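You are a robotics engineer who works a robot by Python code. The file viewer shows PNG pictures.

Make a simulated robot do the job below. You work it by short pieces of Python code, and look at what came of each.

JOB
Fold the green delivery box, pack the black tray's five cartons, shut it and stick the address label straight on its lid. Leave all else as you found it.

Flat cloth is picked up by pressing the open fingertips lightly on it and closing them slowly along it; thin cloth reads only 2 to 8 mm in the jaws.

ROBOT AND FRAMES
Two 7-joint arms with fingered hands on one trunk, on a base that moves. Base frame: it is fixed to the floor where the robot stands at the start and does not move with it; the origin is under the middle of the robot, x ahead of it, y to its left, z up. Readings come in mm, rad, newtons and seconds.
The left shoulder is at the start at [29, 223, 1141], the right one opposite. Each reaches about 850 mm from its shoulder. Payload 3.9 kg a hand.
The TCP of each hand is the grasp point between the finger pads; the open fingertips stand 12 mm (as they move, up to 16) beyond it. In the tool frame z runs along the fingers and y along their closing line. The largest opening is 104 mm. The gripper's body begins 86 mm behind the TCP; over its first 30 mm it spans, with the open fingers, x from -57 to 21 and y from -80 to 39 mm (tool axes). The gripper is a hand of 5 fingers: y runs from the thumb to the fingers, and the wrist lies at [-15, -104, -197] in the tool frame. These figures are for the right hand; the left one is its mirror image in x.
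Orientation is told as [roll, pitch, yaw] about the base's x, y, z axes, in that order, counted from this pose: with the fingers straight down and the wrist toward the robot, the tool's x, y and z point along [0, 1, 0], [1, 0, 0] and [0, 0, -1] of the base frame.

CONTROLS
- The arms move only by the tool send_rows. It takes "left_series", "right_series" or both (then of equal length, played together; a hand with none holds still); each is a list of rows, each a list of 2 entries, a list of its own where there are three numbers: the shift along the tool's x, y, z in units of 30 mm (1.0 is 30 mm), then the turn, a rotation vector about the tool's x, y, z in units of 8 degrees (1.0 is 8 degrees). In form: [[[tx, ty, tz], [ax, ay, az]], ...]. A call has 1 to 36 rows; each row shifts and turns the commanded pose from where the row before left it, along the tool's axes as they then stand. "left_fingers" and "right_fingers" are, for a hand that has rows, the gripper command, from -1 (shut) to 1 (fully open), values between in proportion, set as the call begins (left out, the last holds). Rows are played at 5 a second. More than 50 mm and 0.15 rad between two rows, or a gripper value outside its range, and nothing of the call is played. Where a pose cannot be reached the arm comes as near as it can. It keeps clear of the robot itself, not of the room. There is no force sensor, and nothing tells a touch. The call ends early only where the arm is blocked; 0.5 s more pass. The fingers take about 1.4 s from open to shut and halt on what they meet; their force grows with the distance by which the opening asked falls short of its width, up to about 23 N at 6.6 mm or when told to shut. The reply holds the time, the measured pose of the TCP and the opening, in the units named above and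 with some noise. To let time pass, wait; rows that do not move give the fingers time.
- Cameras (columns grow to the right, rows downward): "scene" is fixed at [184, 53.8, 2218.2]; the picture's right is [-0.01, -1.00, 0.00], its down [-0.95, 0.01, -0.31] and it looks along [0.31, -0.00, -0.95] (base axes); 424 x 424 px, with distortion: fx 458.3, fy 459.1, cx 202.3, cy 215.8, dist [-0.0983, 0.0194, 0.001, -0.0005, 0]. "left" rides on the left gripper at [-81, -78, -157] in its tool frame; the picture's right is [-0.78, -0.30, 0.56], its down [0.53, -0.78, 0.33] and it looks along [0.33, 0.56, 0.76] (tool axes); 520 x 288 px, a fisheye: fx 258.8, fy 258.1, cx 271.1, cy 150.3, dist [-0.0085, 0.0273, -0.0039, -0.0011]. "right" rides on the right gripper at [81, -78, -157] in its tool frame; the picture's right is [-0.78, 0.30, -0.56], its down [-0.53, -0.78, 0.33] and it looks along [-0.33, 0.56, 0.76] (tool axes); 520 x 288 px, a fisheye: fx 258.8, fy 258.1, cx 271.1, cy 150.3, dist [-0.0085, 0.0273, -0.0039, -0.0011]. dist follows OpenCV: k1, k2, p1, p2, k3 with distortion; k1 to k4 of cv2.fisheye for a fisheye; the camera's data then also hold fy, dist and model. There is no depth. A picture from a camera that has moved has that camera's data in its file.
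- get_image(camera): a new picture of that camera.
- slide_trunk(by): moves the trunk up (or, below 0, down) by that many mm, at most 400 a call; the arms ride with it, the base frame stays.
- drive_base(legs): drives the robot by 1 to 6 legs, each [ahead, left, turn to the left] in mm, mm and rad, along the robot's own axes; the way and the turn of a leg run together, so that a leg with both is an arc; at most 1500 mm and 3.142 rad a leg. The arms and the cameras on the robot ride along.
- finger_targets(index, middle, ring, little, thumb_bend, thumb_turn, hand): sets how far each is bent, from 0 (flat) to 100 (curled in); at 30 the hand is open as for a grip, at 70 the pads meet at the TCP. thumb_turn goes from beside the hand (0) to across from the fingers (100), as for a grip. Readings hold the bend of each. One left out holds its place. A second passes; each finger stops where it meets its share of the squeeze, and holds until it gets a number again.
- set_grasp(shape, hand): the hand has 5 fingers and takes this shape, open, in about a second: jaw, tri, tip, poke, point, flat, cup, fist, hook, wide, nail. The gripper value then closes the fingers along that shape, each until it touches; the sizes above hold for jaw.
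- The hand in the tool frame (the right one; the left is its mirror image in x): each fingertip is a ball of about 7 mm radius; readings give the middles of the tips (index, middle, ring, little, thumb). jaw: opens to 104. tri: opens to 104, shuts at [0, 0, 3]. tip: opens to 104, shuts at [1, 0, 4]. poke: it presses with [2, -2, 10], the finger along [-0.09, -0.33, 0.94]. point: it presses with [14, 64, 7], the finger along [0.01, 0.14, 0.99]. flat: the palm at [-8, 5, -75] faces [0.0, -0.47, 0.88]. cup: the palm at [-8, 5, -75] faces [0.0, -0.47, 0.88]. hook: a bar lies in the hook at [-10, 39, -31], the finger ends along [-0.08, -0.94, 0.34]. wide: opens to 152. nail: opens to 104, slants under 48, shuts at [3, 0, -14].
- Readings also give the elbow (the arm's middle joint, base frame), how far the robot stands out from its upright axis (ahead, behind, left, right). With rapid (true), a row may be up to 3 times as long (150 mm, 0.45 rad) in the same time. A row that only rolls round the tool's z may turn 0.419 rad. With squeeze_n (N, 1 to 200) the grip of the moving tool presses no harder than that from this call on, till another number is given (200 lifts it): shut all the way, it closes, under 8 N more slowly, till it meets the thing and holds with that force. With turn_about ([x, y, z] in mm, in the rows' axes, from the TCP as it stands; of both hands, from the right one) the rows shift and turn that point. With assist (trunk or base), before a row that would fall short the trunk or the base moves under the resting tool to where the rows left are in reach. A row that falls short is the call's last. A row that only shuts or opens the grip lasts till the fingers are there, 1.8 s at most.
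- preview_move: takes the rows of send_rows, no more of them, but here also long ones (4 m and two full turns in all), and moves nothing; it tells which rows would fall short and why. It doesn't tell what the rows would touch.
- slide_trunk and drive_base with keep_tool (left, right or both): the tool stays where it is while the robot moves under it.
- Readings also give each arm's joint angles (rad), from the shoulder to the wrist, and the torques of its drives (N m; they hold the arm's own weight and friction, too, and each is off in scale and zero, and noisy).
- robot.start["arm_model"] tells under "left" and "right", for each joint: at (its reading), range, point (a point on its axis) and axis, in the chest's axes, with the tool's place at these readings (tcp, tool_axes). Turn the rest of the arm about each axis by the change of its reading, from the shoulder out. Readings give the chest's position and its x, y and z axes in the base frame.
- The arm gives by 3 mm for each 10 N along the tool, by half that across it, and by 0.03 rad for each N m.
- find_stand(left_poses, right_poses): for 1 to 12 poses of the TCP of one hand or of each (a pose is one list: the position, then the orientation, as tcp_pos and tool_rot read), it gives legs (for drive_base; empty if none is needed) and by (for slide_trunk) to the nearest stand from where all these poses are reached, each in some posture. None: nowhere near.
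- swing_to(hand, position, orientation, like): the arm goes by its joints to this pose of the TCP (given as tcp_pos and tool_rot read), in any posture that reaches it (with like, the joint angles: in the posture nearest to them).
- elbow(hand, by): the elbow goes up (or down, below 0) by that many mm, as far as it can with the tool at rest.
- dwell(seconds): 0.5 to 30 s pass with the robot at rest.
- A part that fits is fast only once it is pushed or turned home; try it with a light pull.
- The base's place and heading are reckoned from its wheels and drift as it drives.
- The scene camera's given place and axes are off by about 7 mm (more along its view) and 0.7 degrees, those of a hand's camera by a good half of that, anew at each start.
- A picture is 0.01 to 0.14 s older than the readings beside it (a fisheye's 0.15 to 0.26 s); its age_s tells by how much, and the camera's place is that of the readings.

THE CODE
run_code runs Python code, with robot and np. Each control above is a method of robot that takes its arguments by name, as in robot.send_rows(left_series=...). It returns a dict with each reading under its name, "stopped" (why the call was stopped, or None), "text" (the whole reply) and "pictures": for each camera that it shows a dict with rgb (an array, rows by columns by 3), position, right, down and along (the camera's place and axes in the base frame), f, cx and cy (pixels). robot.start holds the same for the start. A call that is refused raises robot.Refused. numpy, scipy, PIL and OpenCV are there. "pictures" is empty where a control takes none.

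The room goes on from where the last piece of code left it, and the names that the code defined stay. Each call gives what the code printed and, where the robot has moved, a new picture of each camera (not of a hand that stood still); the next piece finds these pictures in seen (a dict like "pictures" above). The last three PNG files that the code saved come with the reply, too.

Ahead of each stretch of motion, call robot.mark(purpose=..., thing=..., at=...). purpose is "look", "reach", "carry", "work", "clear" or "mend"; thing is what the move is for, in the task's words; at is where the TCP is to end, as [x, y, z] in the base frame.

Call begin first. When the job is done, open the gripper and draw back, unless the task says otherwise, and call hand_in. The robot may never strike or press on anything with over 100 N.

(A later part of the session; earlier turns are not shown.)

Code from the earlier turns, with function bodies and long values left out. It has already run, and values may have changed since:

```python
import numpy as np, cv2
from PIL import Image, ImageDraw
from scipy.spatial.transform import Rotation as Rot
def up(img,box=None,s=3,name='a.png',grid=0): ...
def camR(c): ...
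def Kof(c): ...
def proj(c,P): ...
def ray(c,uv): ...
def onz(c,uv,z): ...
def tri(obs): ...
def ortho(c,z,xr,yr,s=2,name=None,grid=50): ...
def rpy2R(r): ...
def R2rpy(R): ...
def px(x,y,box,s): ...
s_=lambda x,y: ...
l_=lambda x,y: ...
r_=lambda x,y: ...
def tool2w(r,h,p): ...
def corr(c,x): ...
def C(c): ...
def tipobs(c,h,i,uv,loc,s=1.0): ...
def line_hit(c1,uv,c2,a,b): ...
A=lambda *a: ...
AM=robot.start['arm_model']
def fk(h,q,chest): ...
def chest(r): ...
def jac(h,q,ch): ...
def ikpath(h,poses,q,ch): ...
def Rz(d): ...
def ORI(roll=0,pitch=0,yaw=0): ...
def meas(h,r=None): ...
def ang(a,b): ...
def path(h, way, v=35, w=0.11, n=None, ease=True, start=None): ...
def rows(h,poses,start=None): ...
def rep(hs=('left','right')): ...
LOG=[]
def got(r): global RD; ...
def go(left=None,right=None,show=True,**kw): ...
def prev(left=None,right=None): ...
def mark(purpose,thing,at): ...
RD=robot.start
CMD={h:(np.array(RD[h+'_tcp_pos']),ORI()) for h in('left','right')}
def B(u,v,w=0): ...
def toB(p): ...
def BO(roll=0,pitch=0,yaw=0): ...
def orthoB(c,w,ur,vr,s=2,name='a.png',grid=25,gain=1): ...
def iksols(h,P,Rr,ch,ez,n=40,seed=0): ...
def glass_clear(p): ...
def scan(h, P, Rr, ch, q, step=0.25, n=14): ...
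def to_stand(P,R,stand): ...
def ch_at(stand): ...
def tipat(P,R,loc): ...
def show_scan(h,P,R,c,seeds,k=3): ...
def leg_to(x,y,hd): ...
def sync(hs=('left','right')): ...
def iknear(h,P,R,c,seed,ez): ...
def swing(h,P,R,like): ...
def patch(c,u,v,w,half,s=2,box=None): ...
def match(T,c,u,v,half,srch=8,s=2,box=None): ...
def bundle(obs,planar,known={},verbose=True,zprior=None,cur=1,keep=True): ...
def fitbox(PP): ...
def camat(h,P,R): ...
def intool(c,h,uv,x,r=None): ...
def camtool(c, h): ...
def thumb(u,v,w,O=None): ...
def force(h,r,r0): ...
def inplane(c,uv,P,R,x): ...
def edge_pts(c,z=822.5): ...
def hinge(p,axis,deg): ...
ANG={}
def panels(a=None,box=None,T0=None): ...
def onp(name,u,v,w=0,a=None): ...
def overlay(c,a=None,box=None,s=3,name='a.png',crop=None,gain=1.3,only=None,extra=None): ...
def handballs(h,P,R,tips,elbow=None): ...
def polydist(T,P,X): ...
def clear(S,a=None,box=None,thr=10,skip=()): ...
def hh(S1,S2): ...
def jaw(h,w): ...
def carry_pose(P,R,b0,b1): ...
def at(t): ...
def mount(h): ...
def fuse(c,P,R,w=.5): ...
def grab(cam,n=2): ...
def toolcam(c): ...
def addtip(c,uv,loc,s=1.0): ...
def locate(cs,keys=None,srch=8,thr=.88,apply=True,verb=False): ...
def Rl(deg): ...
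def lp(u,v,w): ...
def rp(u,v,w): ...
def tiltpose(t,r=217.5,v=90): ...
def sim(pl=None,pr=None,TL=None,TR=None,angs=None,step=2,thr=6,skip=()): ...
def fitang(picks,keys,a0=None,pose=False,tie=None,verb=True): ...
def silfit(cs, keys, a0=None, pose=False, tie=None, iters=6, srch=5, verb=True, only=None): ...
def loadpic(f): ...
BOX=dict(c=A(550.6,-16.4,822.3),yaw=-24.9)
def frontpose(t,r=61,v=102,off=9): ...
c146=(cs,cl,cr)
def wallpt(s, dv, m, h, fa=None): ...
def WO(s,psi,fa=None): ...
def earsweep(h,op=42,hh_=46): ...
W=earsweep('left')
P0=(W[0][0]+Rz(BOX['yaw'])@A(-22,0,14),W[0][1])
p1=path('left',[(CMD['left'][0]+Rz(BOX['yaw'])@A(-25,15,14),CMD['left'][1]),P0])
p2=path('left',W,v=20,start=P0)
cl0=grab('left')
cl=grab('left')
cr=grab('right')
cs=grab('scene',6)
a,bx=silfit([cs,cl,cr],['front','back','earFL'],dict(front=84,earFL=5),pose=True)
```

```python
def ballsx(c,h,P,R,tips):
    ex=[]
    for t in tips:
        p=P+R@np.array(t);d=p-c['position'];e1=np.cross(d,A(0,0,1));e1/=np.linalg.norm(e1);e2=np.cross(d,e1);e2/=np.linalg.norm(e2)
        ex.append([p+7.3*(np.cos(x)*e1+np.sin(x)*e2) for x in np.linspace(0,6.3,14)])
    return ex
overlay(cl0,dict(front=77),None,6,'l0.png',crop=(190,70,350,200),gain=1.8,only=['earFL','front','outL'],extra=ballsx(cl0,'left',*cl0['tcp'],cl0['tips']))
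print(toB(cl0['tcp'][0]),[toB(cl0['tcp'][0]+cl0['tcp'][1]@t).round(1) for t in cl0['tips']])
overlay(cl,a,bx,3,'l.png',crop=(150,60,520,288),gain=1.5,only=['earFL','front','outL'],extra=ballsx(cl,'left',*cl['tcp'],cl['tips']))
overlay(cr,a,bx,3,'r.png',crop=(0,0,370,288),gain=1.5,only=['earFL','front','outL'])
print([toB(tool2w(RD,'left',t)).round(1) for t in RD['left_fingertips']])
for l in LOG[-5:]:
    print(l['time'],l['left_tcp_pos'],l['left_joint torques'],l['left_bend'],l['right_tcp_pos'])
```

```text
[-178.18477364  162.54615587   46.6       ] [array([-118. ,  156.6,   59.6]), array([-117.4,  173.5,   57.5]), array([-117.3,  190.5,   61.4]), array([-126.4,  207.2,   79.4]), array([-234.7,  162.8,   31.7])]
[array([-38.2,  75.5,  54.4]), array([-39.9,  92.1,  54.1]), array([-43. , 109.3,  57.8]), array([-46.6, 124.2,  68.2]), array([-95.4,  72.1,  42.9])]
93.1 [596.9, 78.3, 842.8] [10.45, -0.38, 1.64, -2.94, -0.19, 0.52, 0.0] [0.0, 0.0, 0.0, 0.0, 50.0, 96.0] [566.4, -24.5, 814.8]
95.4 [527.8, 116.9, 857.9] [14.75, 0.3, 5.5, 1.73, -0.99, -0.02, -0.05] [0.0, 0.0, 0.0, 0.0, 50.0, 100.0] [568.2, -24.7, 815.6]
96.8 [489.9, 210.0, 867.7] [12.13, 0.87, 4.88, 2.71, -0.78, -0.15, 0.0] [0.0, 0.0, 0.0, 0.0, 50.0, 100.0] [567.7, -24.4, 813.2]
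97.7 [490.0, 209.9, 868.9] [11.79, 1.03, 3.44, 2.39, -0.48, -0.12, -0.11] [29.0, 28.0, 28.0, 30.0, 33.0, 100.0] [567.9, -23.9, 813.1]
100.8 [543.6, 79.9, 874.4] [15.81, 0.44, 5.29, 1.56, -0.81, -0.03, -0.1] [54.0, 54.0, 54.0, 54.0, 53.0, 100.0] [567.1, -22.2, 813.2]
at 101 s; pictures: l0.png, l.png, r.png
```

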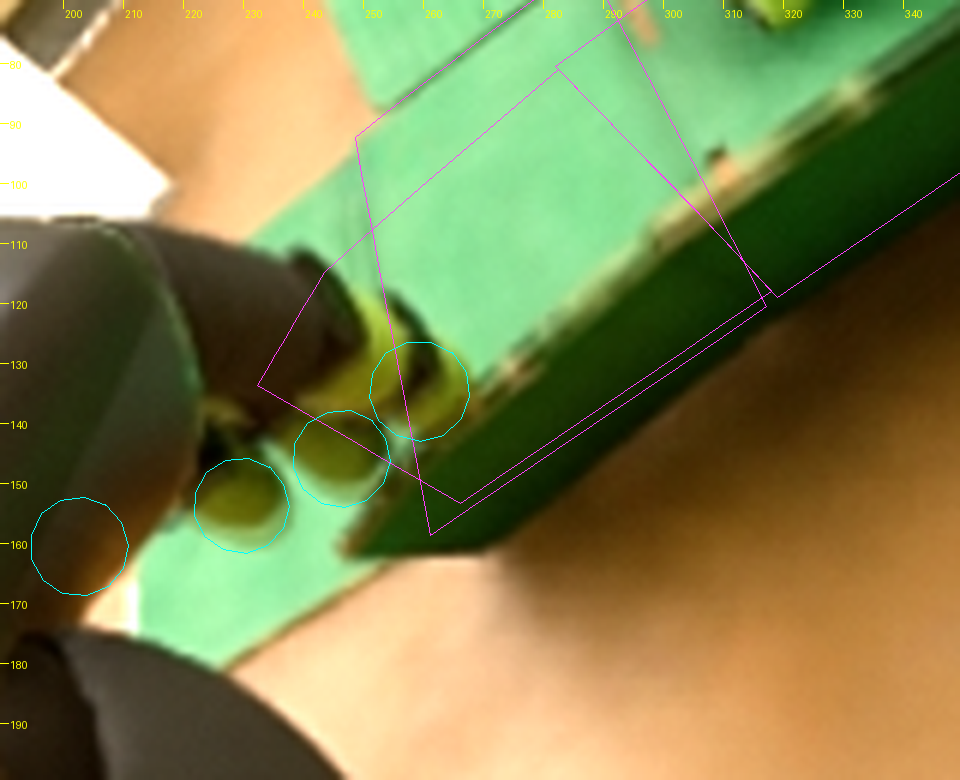

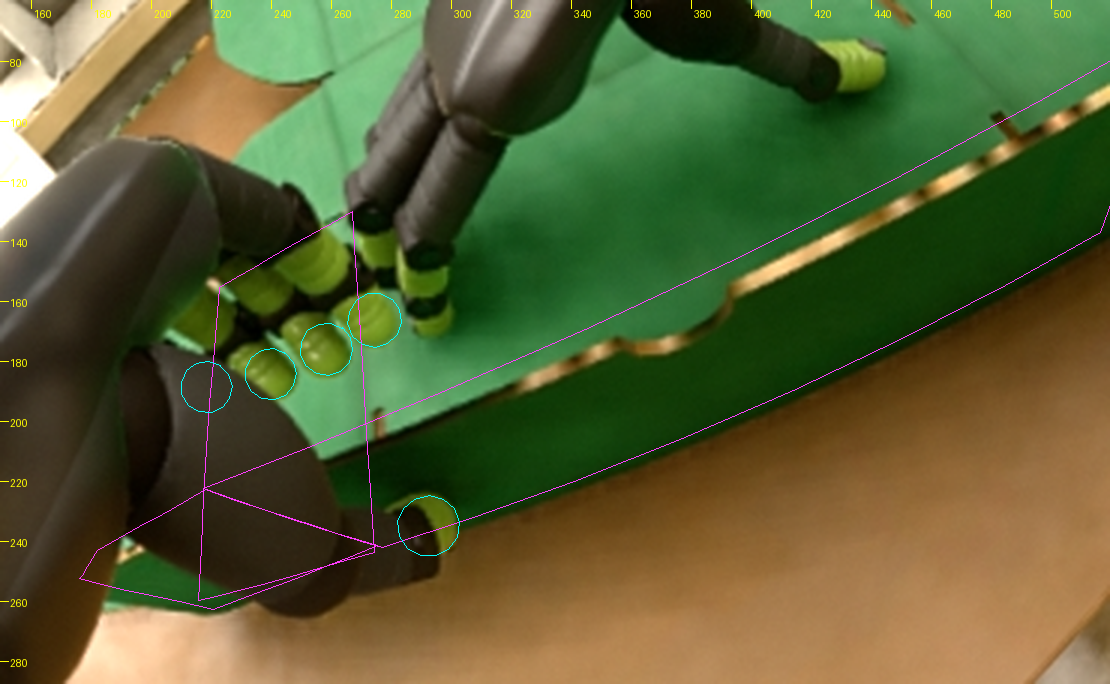

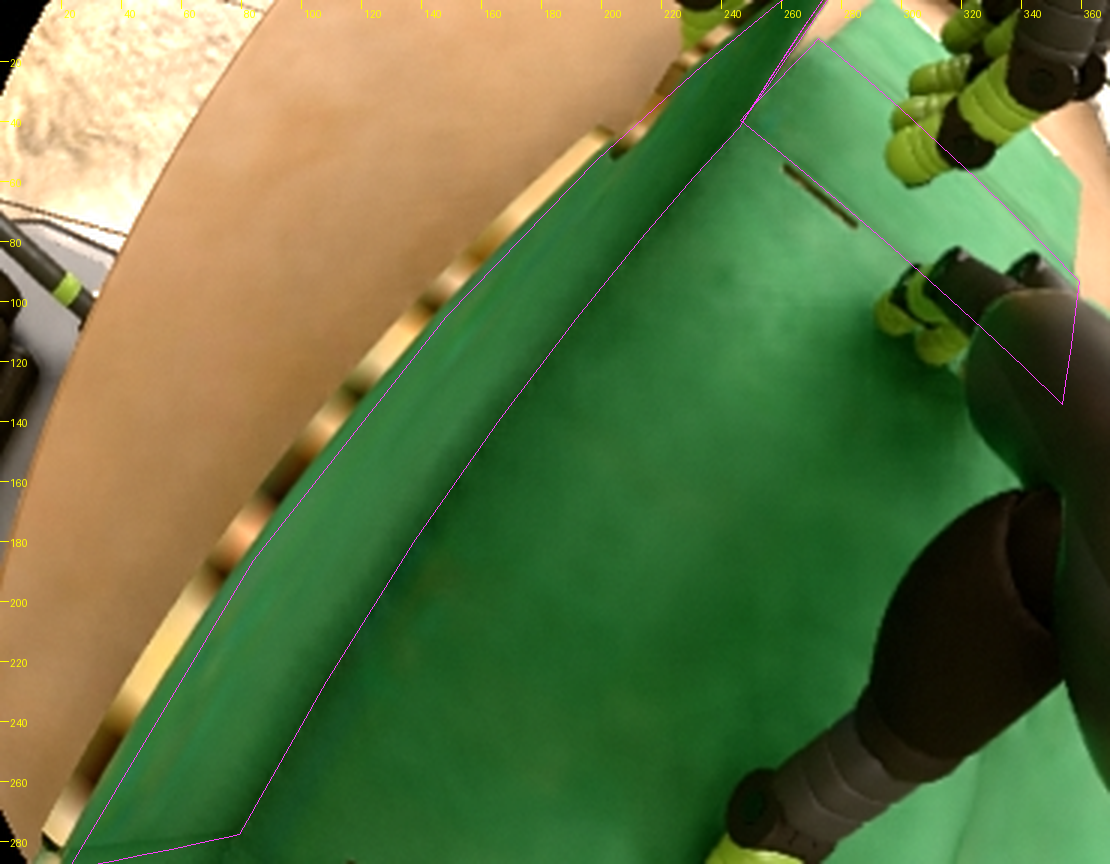

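```python
BOX.update(bx);ANG.update(front=77,earFL=-4)
TL42=np.array(RD['left_fingertips']);ix=TL42[0]
W=[tipat(wallpt(1,dv,m,46),WO(1,ps),ix) for dv,m,ps in ((42,-42,0),(39,-8,2),(28,21,4),(8,41,6),(-15,48,8),(-38,49,8))]
p1=path('left',[tipat(wallpt(1,-22,40,82),WO(1,6),ix),tipat(wallpt(1,8,4,98),WO(1,3),ix),tipat(wallpt(1,34,-36,84),WO(1,0),ix),tipat(wallpt(1,42,-44,50),WO(1,0),ix)],v=26)
sim(p1,None,step=1,thr=8,skip=('base',))
mark('mend','green delivery box: front-left ear',p1[-1][0])
go(left=p1)
cl=grab('left');cr=grab('right');cs=grab('scene')
a,bx=silfit([cs,cl,cr],['front','back','earFL'],dict(front=74,earFL=-4),pose=True)
overlay(cl,a,bx,3,'l.png',crop=(150,0,520,288),gain=1.5,only=['earFL','front','outL'])
overlay(cr,a,bx,3,'r.png',crop=(0,0,370,288),gain=1.5,only=['earFL','front','outL'])
```

```text
0 indexT-index1:40 gl 174 ik 0 0 | L front/thumbT:2 front/thumb2:3 | R 
1 indexT-index1:57 gl 174 ik 0 0 | L front/thumbT:7 | R 
2 indexT-index1:73 gl 174 ik 0 0 | L  | R 
3 indexT-index1:94 gl 174 ik 0 0 | L  | R 
4 indexT-index1:115 gl 174 ik 0 0 | L  | R 
5 indexT-index1:133 gl 174 ik 0 0 | L  | R 
6 indexT-index1:140 gl 174 ik 0 0 | L  | R 
7 indexT-index2:140 gl 174 ik 0 0 | L  | R 
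8 index2-index2:135 gl 174 ik 0 0 | L  | R 
t 103.8 stopped None
left tcp [507.1 199.  858.4] rpy [ -0.2 -12.9 -30.1] err [ 1.7 -0.2  0.2] [-0.1  0.1 -0.2] w 42.1 elbow [388.8, 537.2, 1196.6]
   q [1.312, 0.843, -2.126, 2.044, -0.065, -0.911, 1.782] tau [13.84, -0.06, 4.87, 2.67, -0.75, -0.12, -0.07] bend [54.0, 54.0, 54.0, 53.0, 54.0, 100.0]
   tips [[-5.5, 27.6, 4.2], [11.2, 28.2, 4.1], [28.5, 28.5, -0.2], [42.6, 31.5, -12.0], [-0.3, -28.6, 2.6]]
{'front': (79.0, 0.3), 'back': (16.5, 0.2), 'earFL': (-1.1, 0.9)} [561.7 -20.4 822.3] -30.02 n [393, 82, 84] med 0.45
at 104 s; pictures: scene, left, l.png, r.png
```

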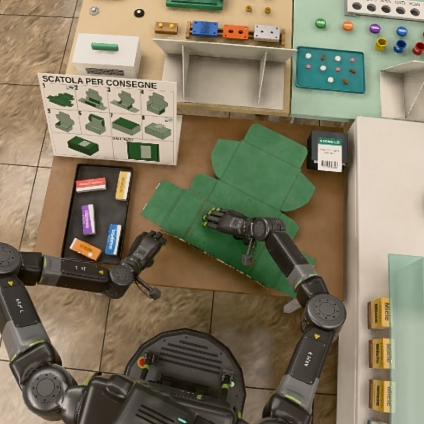

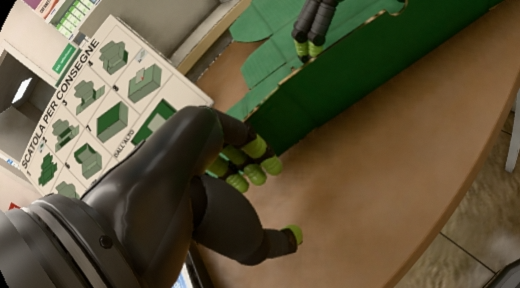

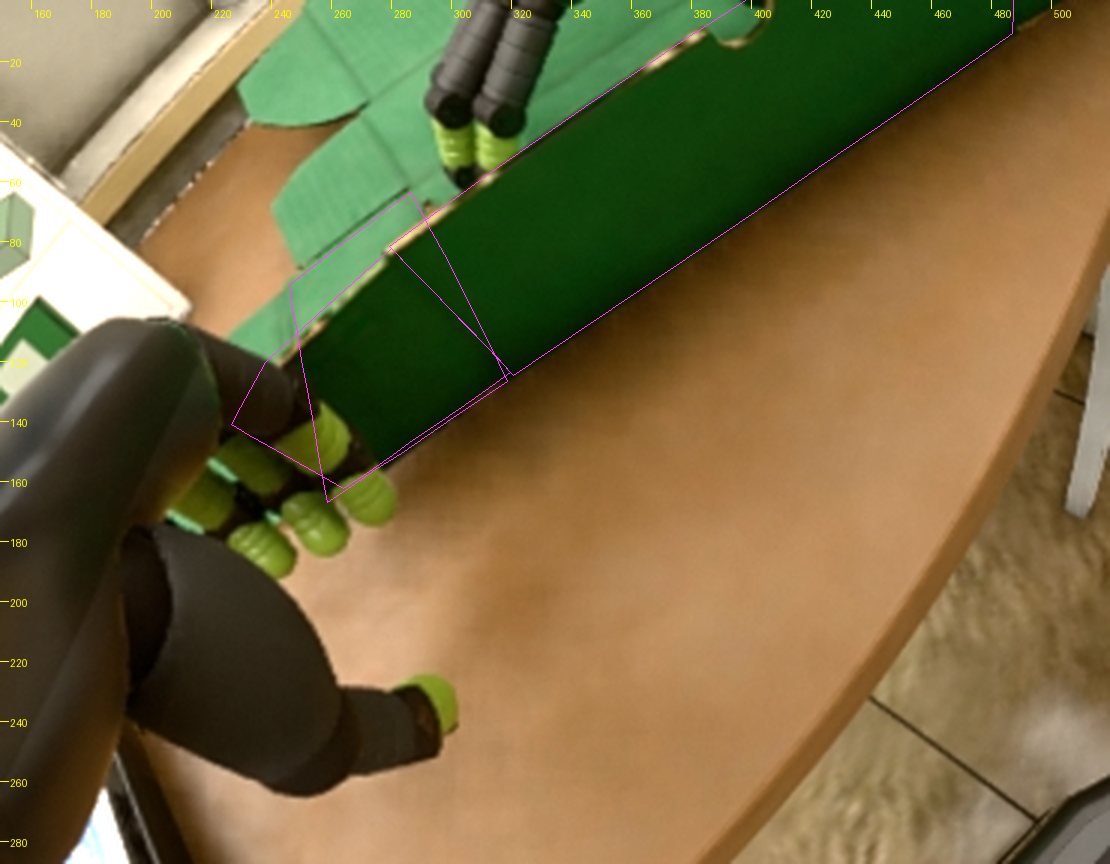

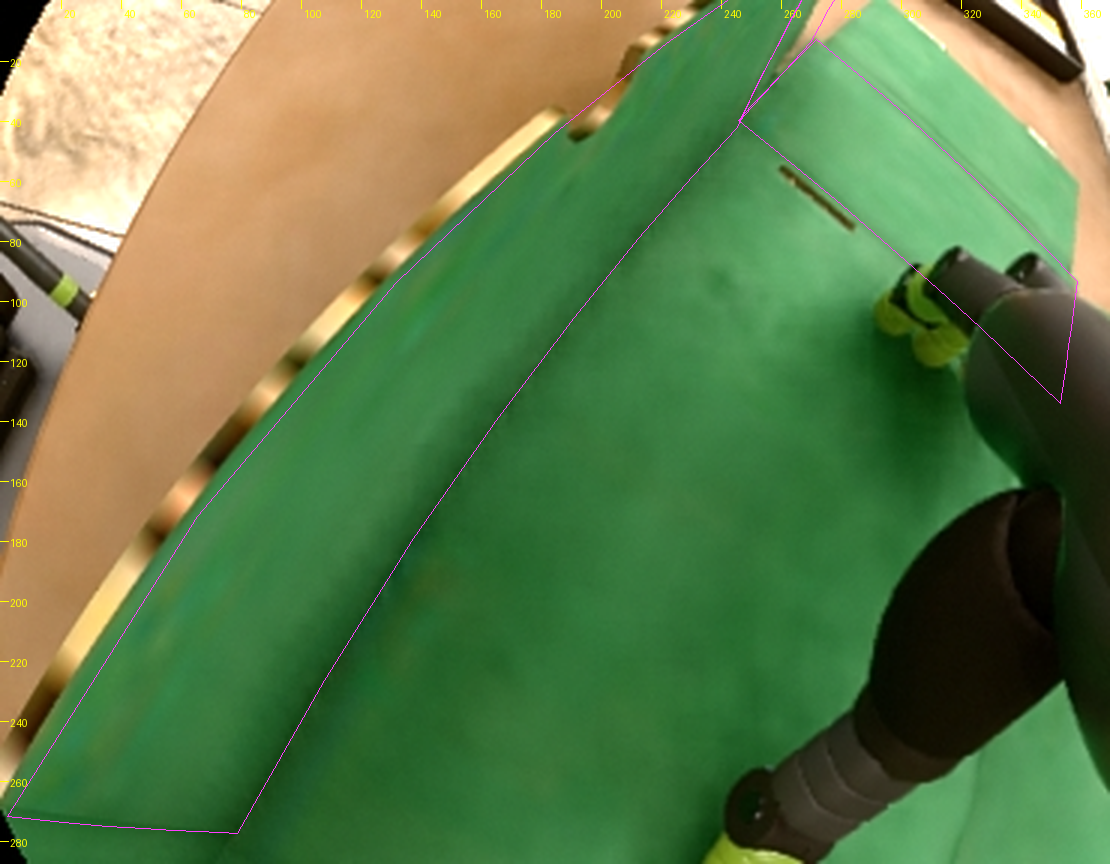

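```python
BOX.update(bx);ANG.update(front=78,earFL=0)
W=[tipat(wallpt(1,dv,m,hh_),WO(1,ps),ix) for dv,m,hh_,ps in ((42,-28,40,1),(36,-2,38,2),(24,22,38,4),(6,39,40,6),(-15,46,42,8),(-38,48,43,8))]
p2=path('left',W,v=18)
sim(p2,None,step=1,thr=4,skip=('base',))
mark('work','green delivery box: front-left ear',W[-1][0])
go(left=p2)
cs=grab('scene');cl=grab('left');cr=grab('right')
overlay(cl,dict(earFL=134),None,3,'l.png',crop=(150,0,520,288),gain=1.5,only=['earFL','front','outL'])
overlay(cr,dict(earFL=134),None,3,'r.png',crop=(100,0,470,288),gain=1.5,only=['earFL','front','outL'])
```

```text
0 index2-index2:126 gl 176 ik 0 0 | L earFL/middle1:1 earFL/middle2:2 | R 
1 indexT-indexT:116 gl 176 ik 0 0 | L earFL/middle2:-6 earFL/middle1:-5 earFL/index1:-1 earFL/index2:0 earFL/ring2:3 | R 
2 indexT-indexT:104 gl 176 ik 0 0 | L earFL/ring2:-8 earFL/index2:-7 earFL/middle2:-6 earFL/index1:-4 earFL/indexT:1 earFL/middleT:1 earFL/ringT:2 | R 
3 indexT-index2:90 gl 176 ik 0 0 | L earFL/ringT:-3 earFL/indexT:-2 earFL/middleT:-2 earFL/index2:1 earFL/ring2:2 earFL/little2:3 earFL/middle2:4 earFL/littleT:4 | R 
4 indexT-index2:76 gl 176 ik 0 0 | L  | R 
5 indexT-index2:61 gl 176 ik 0 0 | L  | R 
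6 indexT-index1:48 gl 176 ik 0 0 | L  | R 
7 indexT-index1:37 gl 176 ik 0 0 | L front/thumbT:2 front/thumb2:4 | R 
8 indexT-index1:28 gl 176 ik 0 0 | L front/thumbT:1 front/thumb2:2 | R 
9 indexT-index1:23 gl 176 ik 0 0 | L front/thumbT:0 front/thumb2:2 | R 
t 106.2 stopped None
left tcp [541.8  77.8 872.9] rpy [ -1.5 -12.1 -21.8] err [-1.1 -2.8  1.1] [ 0.  -0.3  0. ] w 44.8 elbow [435.6, 420.6, 1184.3]
   q [1.335, 0.461, -2.007, 1.791, 0.237, -1.075, 1.812] tau [16.18, -0.22, 5.95, 0.83, -0.95, 0.07, 0.02] bend [49.0, 53.0, 54.0, 53.0, 54.0, 100.0]
   tips [[-7.4, 32.5, 3.3], [10.1, 29.9, 3.4], [28.5, 28.5, -0.2], [42.6, 31.5, -12.0], [-0.3, -28.6, 2.6]]
at 106 s; pictures: scene, right, left, l.png, r.png
```

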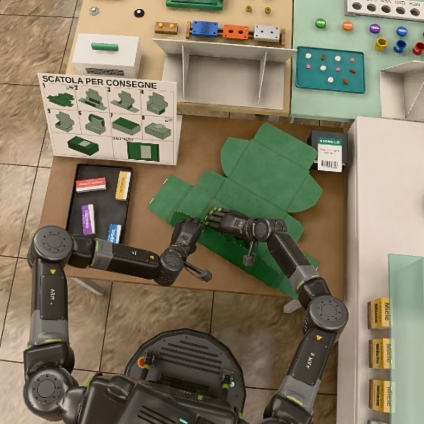

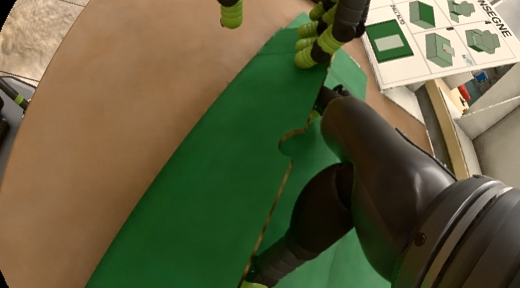

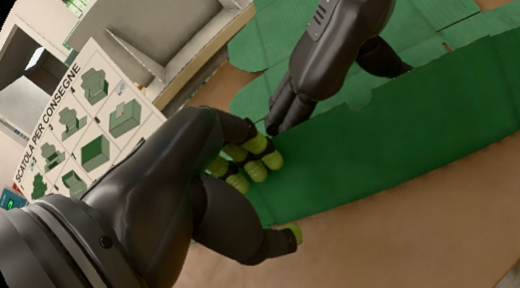

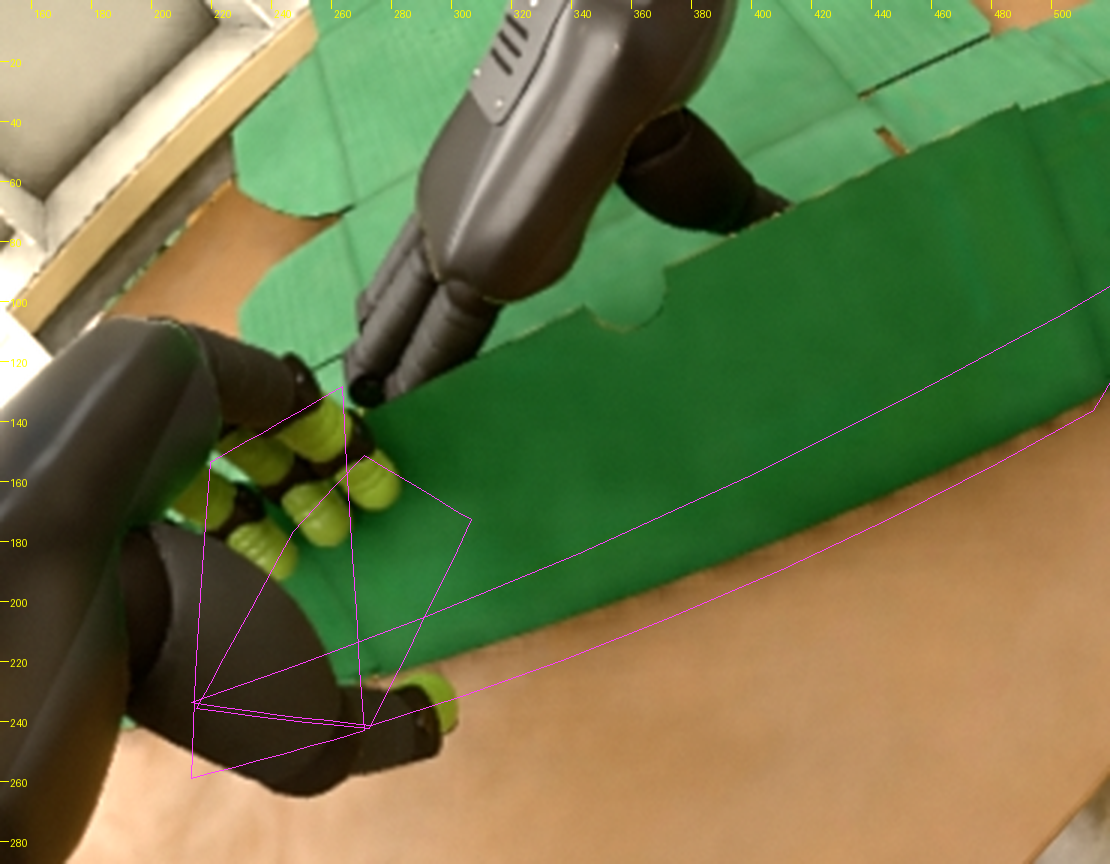

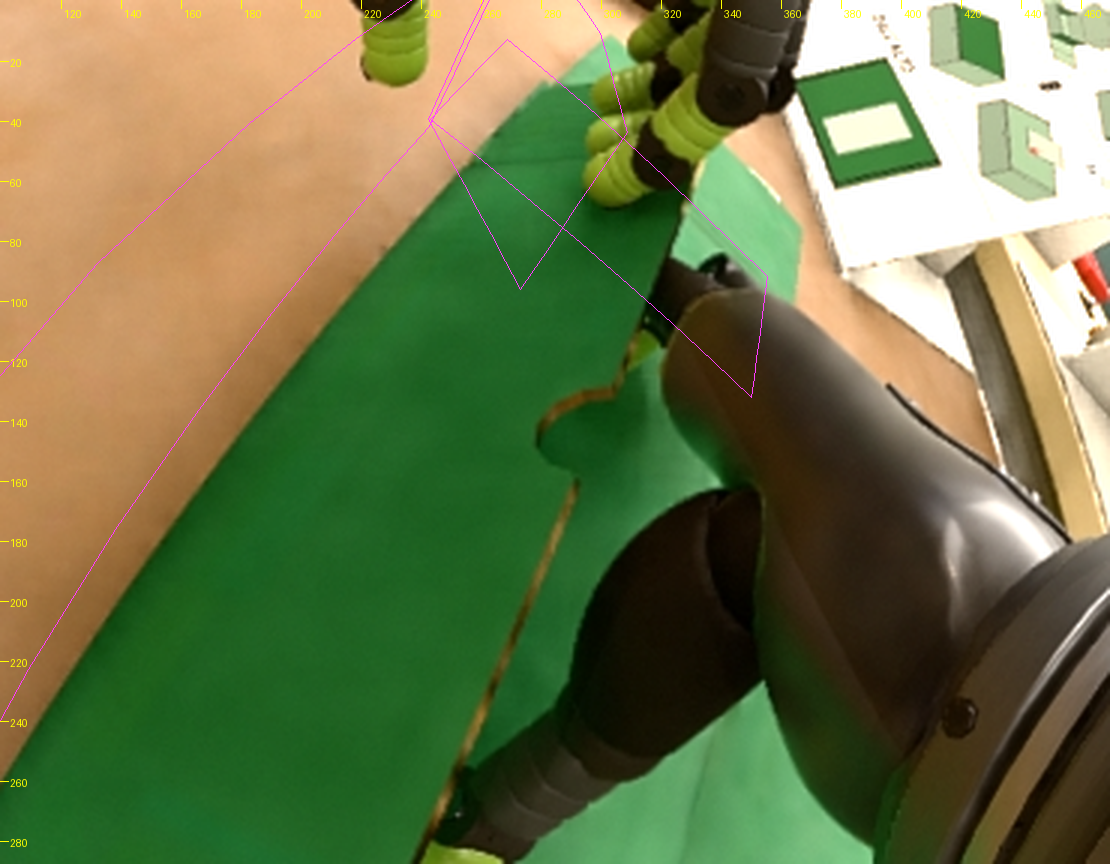

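```python
cs=grab('scene',8)
BOXo=dict(BOX)
BOX.update(c=A(573,-27,822.3),yaw=-36)
a,bx=silfit([cs,cl,cr],['front','back','lid'],dict(front=128,earFL=0),pose=True,srch=6,iters=8)
overlay(cs,a,bx,4,'s.png',crop=(120,100,380,330))
im1=up(c146[0]['rgb']*1.3,(280,115,360,195),6,'t1.png',10);im2=up(cs['rgb']*1.3,(280,115,360,195),6,'t2.png',10)
o=Image.new('RGB',(im1.width*2,im1.height));o.paste(im1,(0,0));o.paste(im2,(im1.width,0));o.save('p.png')
overlay(cl,a,bx,2,'l.png')
rep()
```

```text
{'front': (129.5, 0.5), 'back': (16.6, 0.6), 'lid': (0.5, 0.9)} [566.9 -35.7 822.3] -33.14 n [276, 121, 124] med 0.46
t 106.2 stopped None
left tcp [541.8  77.8 872.9] rpy [ -1.5 -12.1 -21.8] err [-1.1 -2.8  1.1] [ 0.  -0.3  0. ] w 44.8 elbow [435.6, 420.6, 1184.3]
   q [1.335, 0.461, -2.007, 1.791, 0.237, -1.075, 1.812] tau [16.18, -0.22, 5.95, 0.83, -0.95, 0.07, 0.02] bend [49.0, 53.0, 54.0, 53.0, 54.0, 100.0]
   tips [[-7.4, 32.5, 3.3], [10.1, 29.9, 3.4], [28.5, 28.5, -0.2], [42.6, 31.5, -12.0], [-0.3, -28.6, 2.6]]
right tcp [567.6 -26.1 815.9] rpy [-0.4 -2.2 62.7] err [ 4.7 -2.  10.6] [ 1.1 -1.  -0.6] w 150.3 elbow [268.8, -228.0, 1131.0]
   q [1.145, 0.347, -1.644, 0.962, 1.993, -0.7, -1.068] tau [8.47, -0.72, 0.27, 0.46, -0.54, -0.78, 0.03] bend [14.0, 18.0, 13.0, 0.0, 0.0, 100.0]
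   tips [[5.5, 83.3, -15.1], [-6.9, 80.0, -11.0], [-28.0, 83.0, -17.7], [-45.5, 77.0, -37.1], [0.4, -84.0, -16.2]]
at 106 s; pictures: t2.png, p.png, l.png
```

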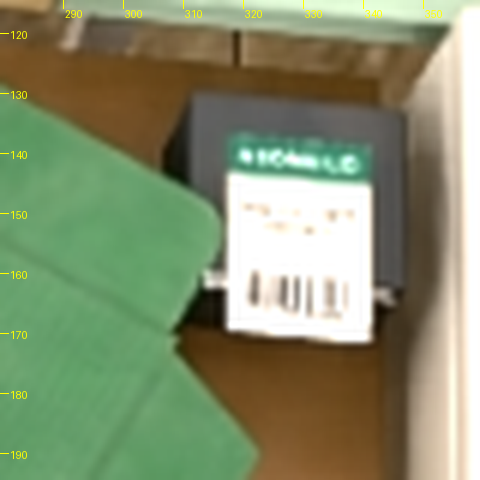

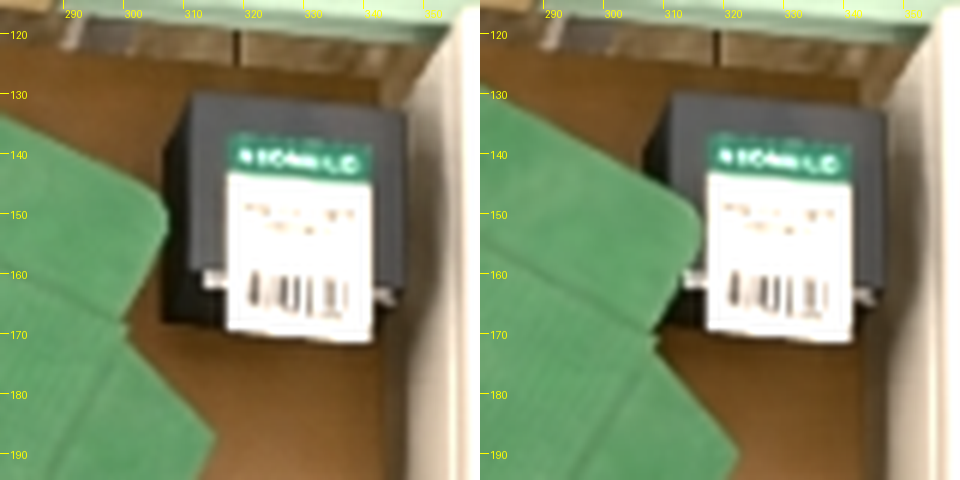

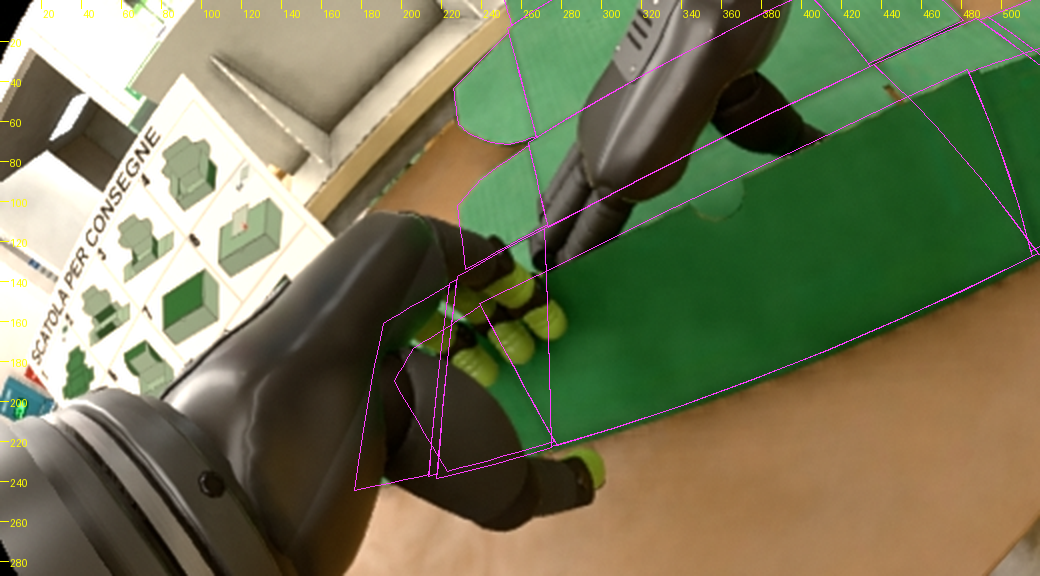

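```python
BOX.update(bx);ANG.update(front=78,back=16.4)
def sideview(c,x,name,yr=(-100,100),zr=(-130,25),s=4):
    P,R=c['tcp'];ys=np.arange(yr[0],yr[1],1/s);zs=np.arange(zr[0],zr[1],1/s);Z,Y=np.meshgrid(zs,ys,indexing='ij')
    Q=np.stack([np.full_like(Y,x),Y,Z],-1)@R.T+P;uv=proj(C(c),Q).astype(np.float32)
    o=cv2.remap(np.clip(c['rgb']*1.7,0,255).astype(np.uint8),uv[...,0],uv[...,1],cv2.INTER_CUBIC);im=Image.fromarray(o);d=ImageDraw.Draw(im)
    for y in range(yr[0],yr[1],20):
        d.text(((y-yr[0])*s,2),str(y),fill=(255,255,0))
        for z in range(zr[0]+10,zr[1],20): u,v=(y-yr[0])*s,(z-zr[0])*s;d.line([(u-3,v),(u+3,v)],fill=(255,255,0));d.line([(u,v-3),(u,v+3)],fill=(255,255,0))
    for z in range(zr[0]+10,zr[1],20): d.text((2,(z-zr[0])*s-5),str(z),fill=(255,255,0))
    im.save(name)
sideview(cl,-3,'a.png');sideview(cl0,-3,'b.png')
print([toB(tool2w(RD,'right',t)).round(1) for t in RD['right_fingertips']])
print([toB(tool2w(RD,'left',t)).round(1) for t in RD['left_fingertips']],toB(CMD['left'][0]),toB(CMD['right'][0]))
```

```text
[array([-18.7,  90.1,  11.8]), array([-6. , 88.2,  7.7]), array([14.7, 93.1, 14.6]), array([32.6, 88.1, 33.9]), array([  3.3, -75.7,   6.6])]
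[array([-49.9,  80.3,  54.4]), array([-55.7,  97. ,  53.3]), array([-61.3, 114.7,  56. ]), array([-63.6, 129. ,  67.8]), array([-109.9,   75.6,   42. ])] [-83.72897632  84.30629418  49.50666417] [ -9.77883053   7.52795032 -17.        ]
at 106 s; pictures: a.png, b.png
```

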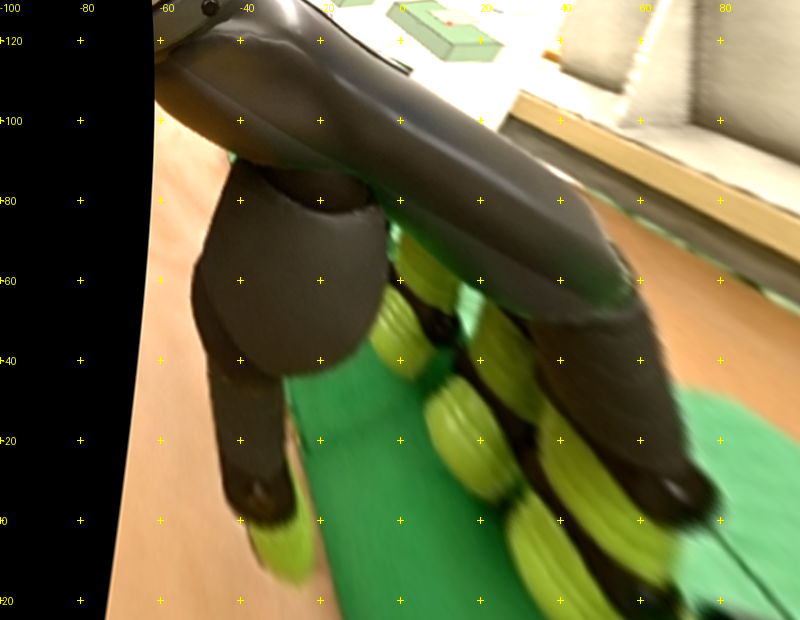

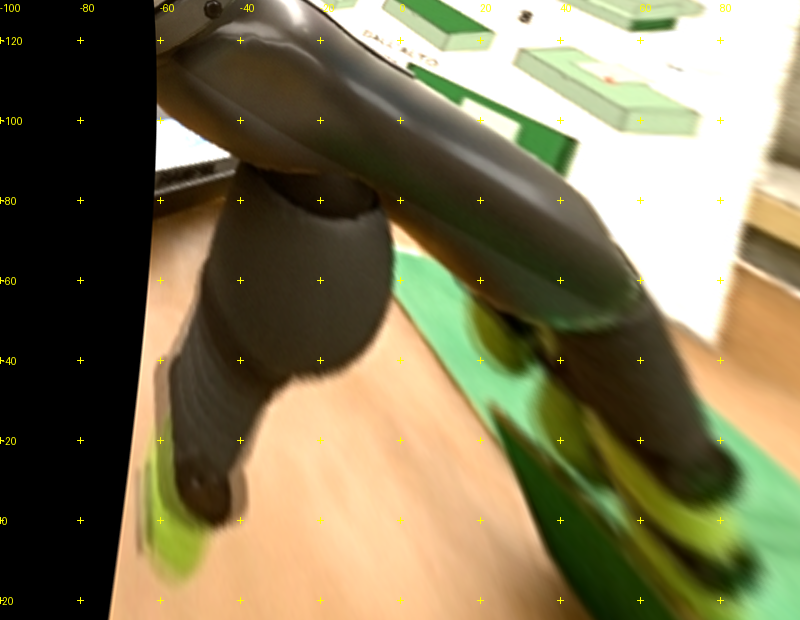

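```python
_hb=handballs
def handballs(h,P,R,tips,elbow=None):
    m=A(-1,1,1) if h=='left' else A(1,1,1)
    o=[s for s in _hb(h,P,R,tips,elbow) if not s[0].startswith('thumb') or s[0]=='thumbT']
    t=np.array(tips[4])*m;b=A(0,-32,-62)
    o.append(('bulb',P+R@(A(0,-28,-70)*m),20))
    for f in np.linspace(0,.85,6): o.append(('thumb',P+R@((b+(t-b)*f)*m),12-4.5*f))
    return o
O=WO(1,0,80)
q0=tipat(B(-56,80,74),O,TL42[0]);q1=tipat(B(-64,80,91),O,TL42[0])
G=(wallpt(1,-29,-4,53,80),O)
q2=(G[0]+A(0,0,20),O)
p1=path('left',[q0,q1],v=14)+path('left',[G],v=16,start=q1)
print(toB(G[0]),[toB(G[0]+G[1]@t).round() for t in TL42])
sim(p1,None,step=1,thr=4,skip=('base',))
P1=dict(c=A(479,-22,822.3),yaw=4.)
def boxat(f,b0,b1,fy=None): return dict(c=b0['c']+(b1['c']-b0['c'])*f,yaw=b0['yaw']+(b1['yaw']-b0['yaw'])*(f if fy is None else fy))
def inbox(b,u,v,w,O): return (b['c']+Rz(b['yaw'])@A(u,v,w),Rz(b['yaw'])@O)
b0=dict(BOX);N=13
fs=np.arange(1,N+1)/N;fs=fs-0.6*np.sin(2*np.pi*fs)/(2*np.pi)
pl=[carry_pose(*G,b0,boxat(f,b0,P1)) for f in fs]
r0=toB(CMD['right'][0]);y0=62.1-b0['yaw']
pr=[inbox(boxat(f,b0,P1),r0[0]+(0-r0[0])*f,r0[1]+(-38-r0[1])*f,9,ORI(0,0,y0+(68-y0)*f)) for f in fs]
sim(pl,pr,TL=jaw('left',2),step=2,thr=-99)
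prev(left=p1+pl,right=[CMD['right']]*len(p1)+pr);
print(np.degrees(R2rpy(CMD['right'][1])))
```

```text
[-89.64258443  85.5         50.7002182 ] [array([-62.,  80.,  51.]), array([-61.,  97.,  52.]), array([-62., 114.,  56.]), array([-63., 129.,  67.]), array([-119.,   85.,   43.])]
0 indexT-index1:24 gl 174 ik 0 0 | L  | R 
1 indexT-index1:32 gl 174 ik 0 0 | L  | R 
2 indexT-index1:42 gl 174 ik 0 0 | L  | R 
3 indexT-palm:49 gl 174 ik 0 0 | L  | R 
4 indexT-index1:41 gl 174 ik 0 0 | L  | R 
5 indexT-index1:32 gl 174 ik 0 0 | L  | R 
6 indexT-index1:24 gl 174 ik 0 0 | L  | R 
0 middle1-index1:29 gl 163 ik 0 0 | L  | R 
2 middle1-index1:34 gl 153 ik 0 0 | L  | R 
4 middle1-index1:44 gl 139 ik 0 0 | L  | R 
6 middle1-index1:58 gl 124 ik 0 0 | L  | R 
8 middle1-index1:72 gl 114 ik 0 0 | L  | R 
10 cam-cam:80 gl 109 ik 0 0 | L  | R 
12 cam-cam:80 gl 107 ik 0 0 | L  | R 
20 rows: every row is in reach
left fingertips at the last pose, as now bent (base frame): [[417.0, 51.0, 875.0], [412.0, 69.0, 874.0], [409.0, 87.0, 878.0], [409.0, 102.0, 890.0], [356.0, 55.0, 865.0]]
right fingertips at the last pose, as now bent (base frame): [[502.0, 21.0, 845.0], [514.0, 14.0, 842.0], [534.0, 11.0, 848.0], [550.0, -1.0, 868.0], [456.0, -140.0, 847.0]]
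[-6.36110936e-15 -7.00000000e-01  6.33034812e+01]
at 106 s; pictures: scene
```

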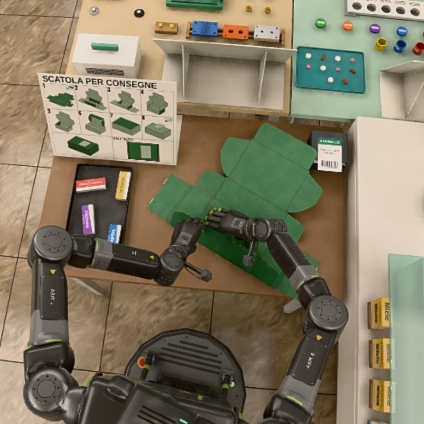

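```python
mark('mend','green delivery box: front wall',G[0])
go(left=p1)
cs=grab('scene');cl=grab('left');cr=grab('right')
a,bx=silfit([cs,cl,cr],['front','back','earFL'],dict(front=78,earFL=0),pose=True)
overlay(cl,a,bx,2,'l.png');overlay(cr,a,bx,2,'r.png')
```

```text
t 109.0 stopped None
left tcp [538.2  84.2 873.3] rpy [ -0.2 -10.1 -33.1] err [-0.4 -0.7  0.3] [-0.2  0.  -0. ] w 41.6 elbow [433.5, 431.9, 1202.7]
   q [1.389, 0.501, -2.061, 1.796, 0.257, -0.887, 1.682] tau [15.74, -0.41, 5.9, 1.45, -0.75, -0.01, -0.04] bend [54.0, 54.0, 54.0, 53.0, 54.0, 100.0]
   tips [[-5.7, 27.9, 3.7], [11.3, 27.9, 3.2], [28.5, 28.5, -0.2], [42.6, 31.5, -12.0], [-0.3, -28.6, 2.6]]
{'front': (78.3, 0.3), 'back': (16.8, 0.2), 'earFL': (0.7, 1.0)} [567.8 -35.7 822.3] -33.19 n [293, 108, 71] med 0.46
at 109 s; pictures: scene, left, l.png, r.png
```

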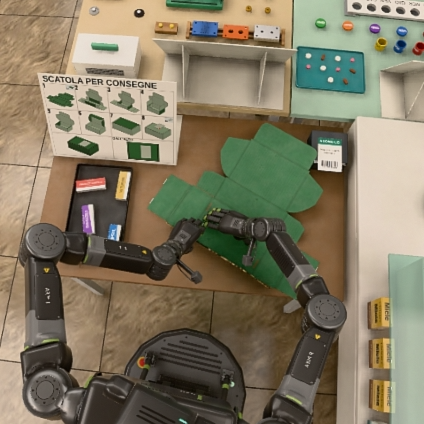

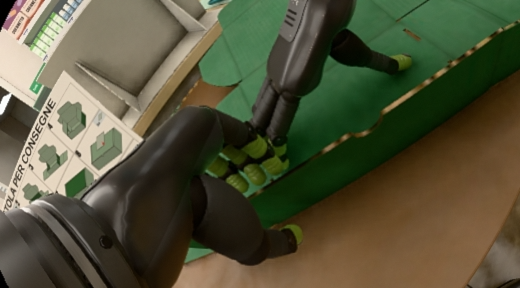

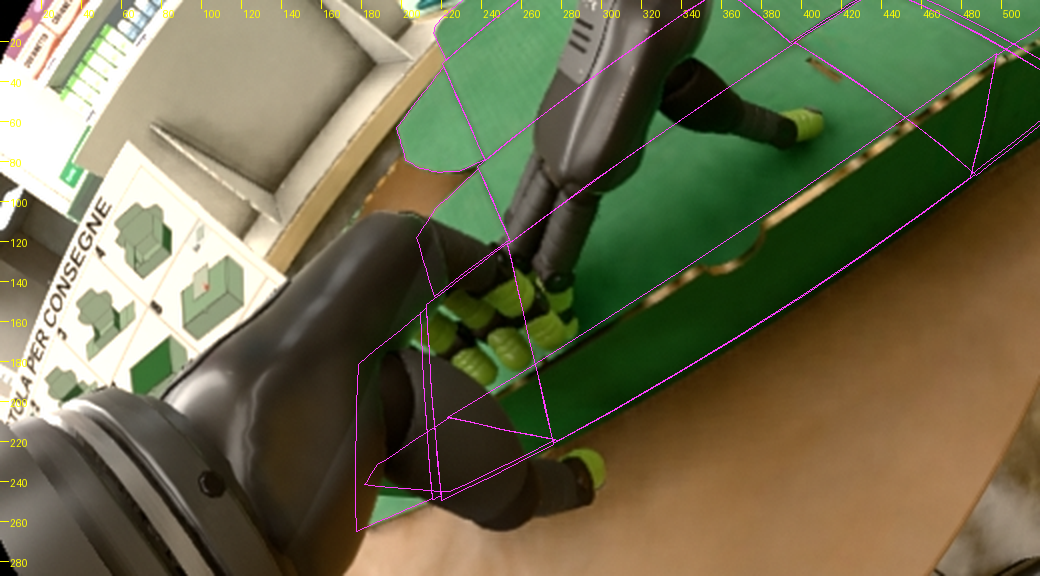

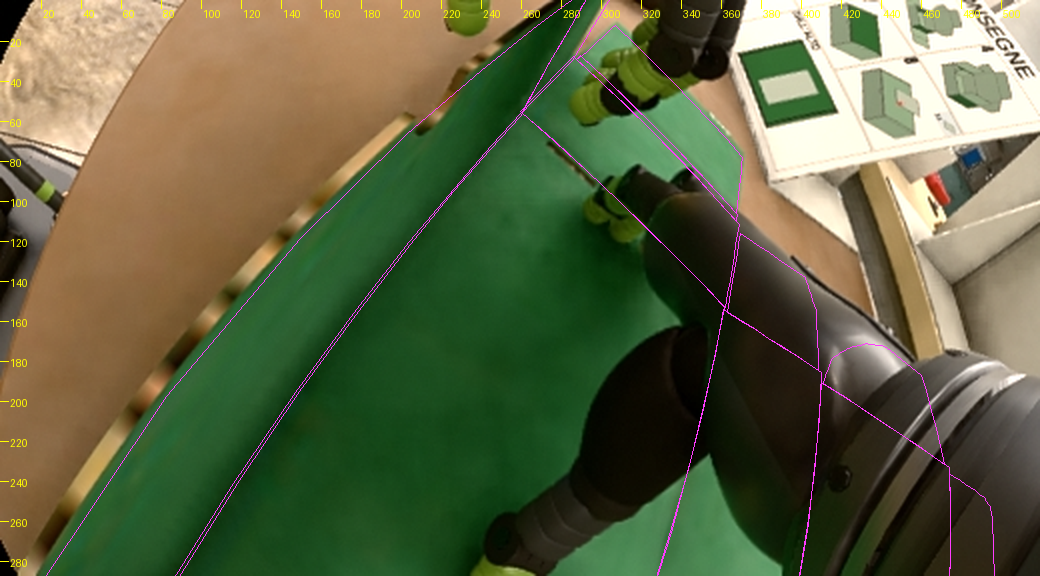

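```python
BOX.update(bx);ANG.update(front=78,earFL=0,back=16.6);b0=dict(BOX)
mark('reach','green delivery box: front wall',G[0])
go(left=[G],left_fingers=-1,squeeze_n=200)
if RD['left_width']<6:
    r0=toB(CMD['right'][0]);y0=63.3-b0['yaw']
    pl=[carry_pose(*G,b0,boxat(f,b0,P1,fy=f**1.15)) for f in fs]
    pr=[inbox(boxat(f,b0,P1,fy=f**1.15),r0[0]+(0-r0[0])*f,r0[1]+(-38-r0[1])*f,10,ORI(0,-.7,y0+(68-y0)*f)) for f in fs]
    upR=[(CMD['right'][0]+A(0,0,z),CMD['right'][1]) for z in (10,20,25)]
    mark('carry','green delivery box',pl[-1][0])
    go(left=[G]*3+pl,right=upR+pr)
    BOX.update(P1)
    cs=grab('scene');cl=grab('left');cr=grab('right')
    a,bx=silfit([cs,cl,cr],['front','back','tilt'],pose=True,srch=7,iters=8)
    overlay(cl,a,bx,2,'l.png');overlay(cr,a,bx,2,'r.png');overlay(cs,a,bx,4,'s.png',crop=(110,100,370,340))
```

```text
t 111.3 stopped None
left tcp [538.8  84.2 873.9] rpy [ -0.1 -10.1 -33.1] err [ 0.2 -0.7  0.9] [-0.1 -0.   0.1] w 0.0 elbow [436.1, 431.4, 1202.9]
   q [1.389, 0.503, -2.061, 1.798, 0.255, -0.887, 1.681] tau [16.1, -0.54, 6.51, 1.32, -0.71, 0.16, 0.1] bend [70.0, 71.0, 71.0, 71.0, 68.0, 100.0]
   tips [[-7.5, 3.0, 3.6], [10.2, 4.0, 1.9], [26.5, 3.0, 1.8], [42.6, 1.4, -12.2], [-1.3, -9.2, 3.5]]
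t 115.6 stopped None
left tcp [383.1  56.6 872. ] rpy [ -0.1 -10.2   4. ] err [ 0.2  0.1 -1. ] [-0.  -0.2 -0.1] w 0.0 elbow [400.0, 315.7, 1105.0]
   q [1.079, 0.117, -1.897, 1.937, 0.318, -1.941, 2.182] tau [12.7, -1.12, 4.36, 2.63, -0.24, -0.47, -0.06] bend [70.0, 71.0, 71.0, 72.0, 68.0, 100.0]
   tips [[-7.5, 3.0, 3.6], [9.7, 2.3, 2.6], [27.8, 2.5, -0.1], [41.8, 1.1, -12.0], [-1.3, -9.2, 3.5]]
right tcp [481.6 -61.  831.9] rpy [-0.2 -0.6 71.9] err [-0.1 -1.1 -0.4] [-0.1 -0.2 -0.1] w 151.5 elbow [221.8, -299.4, 1155.9]
   q [1.18, 0.618, -1.71, 1.367, 1.925, -0.71, -1.058] tau [15.78, 2.08, 6.85, 1.38, 0.43, 0.41, 0.12] bend [14.0, 16.0, 13.0, 0.0, 0.0, 100.0]
   tips [[5.5, 83.3, -15.1], [-10.1, 83.4, -13.0], [-28.0, 83.0, -17.7], [-45.5, 77.0, -37.1], [0.7, -83.6, -14.8]]
{'front': (85.1, 0.3), 'back': (10.3, 0.3), 'tilt': (-4.4, 0.2)} [474.3 -20.5 822.3] 6.21 n [302, 82, 190] med 0.78
at 116 s; pictures: scene, right, left, l.png, r.png, s.png
```

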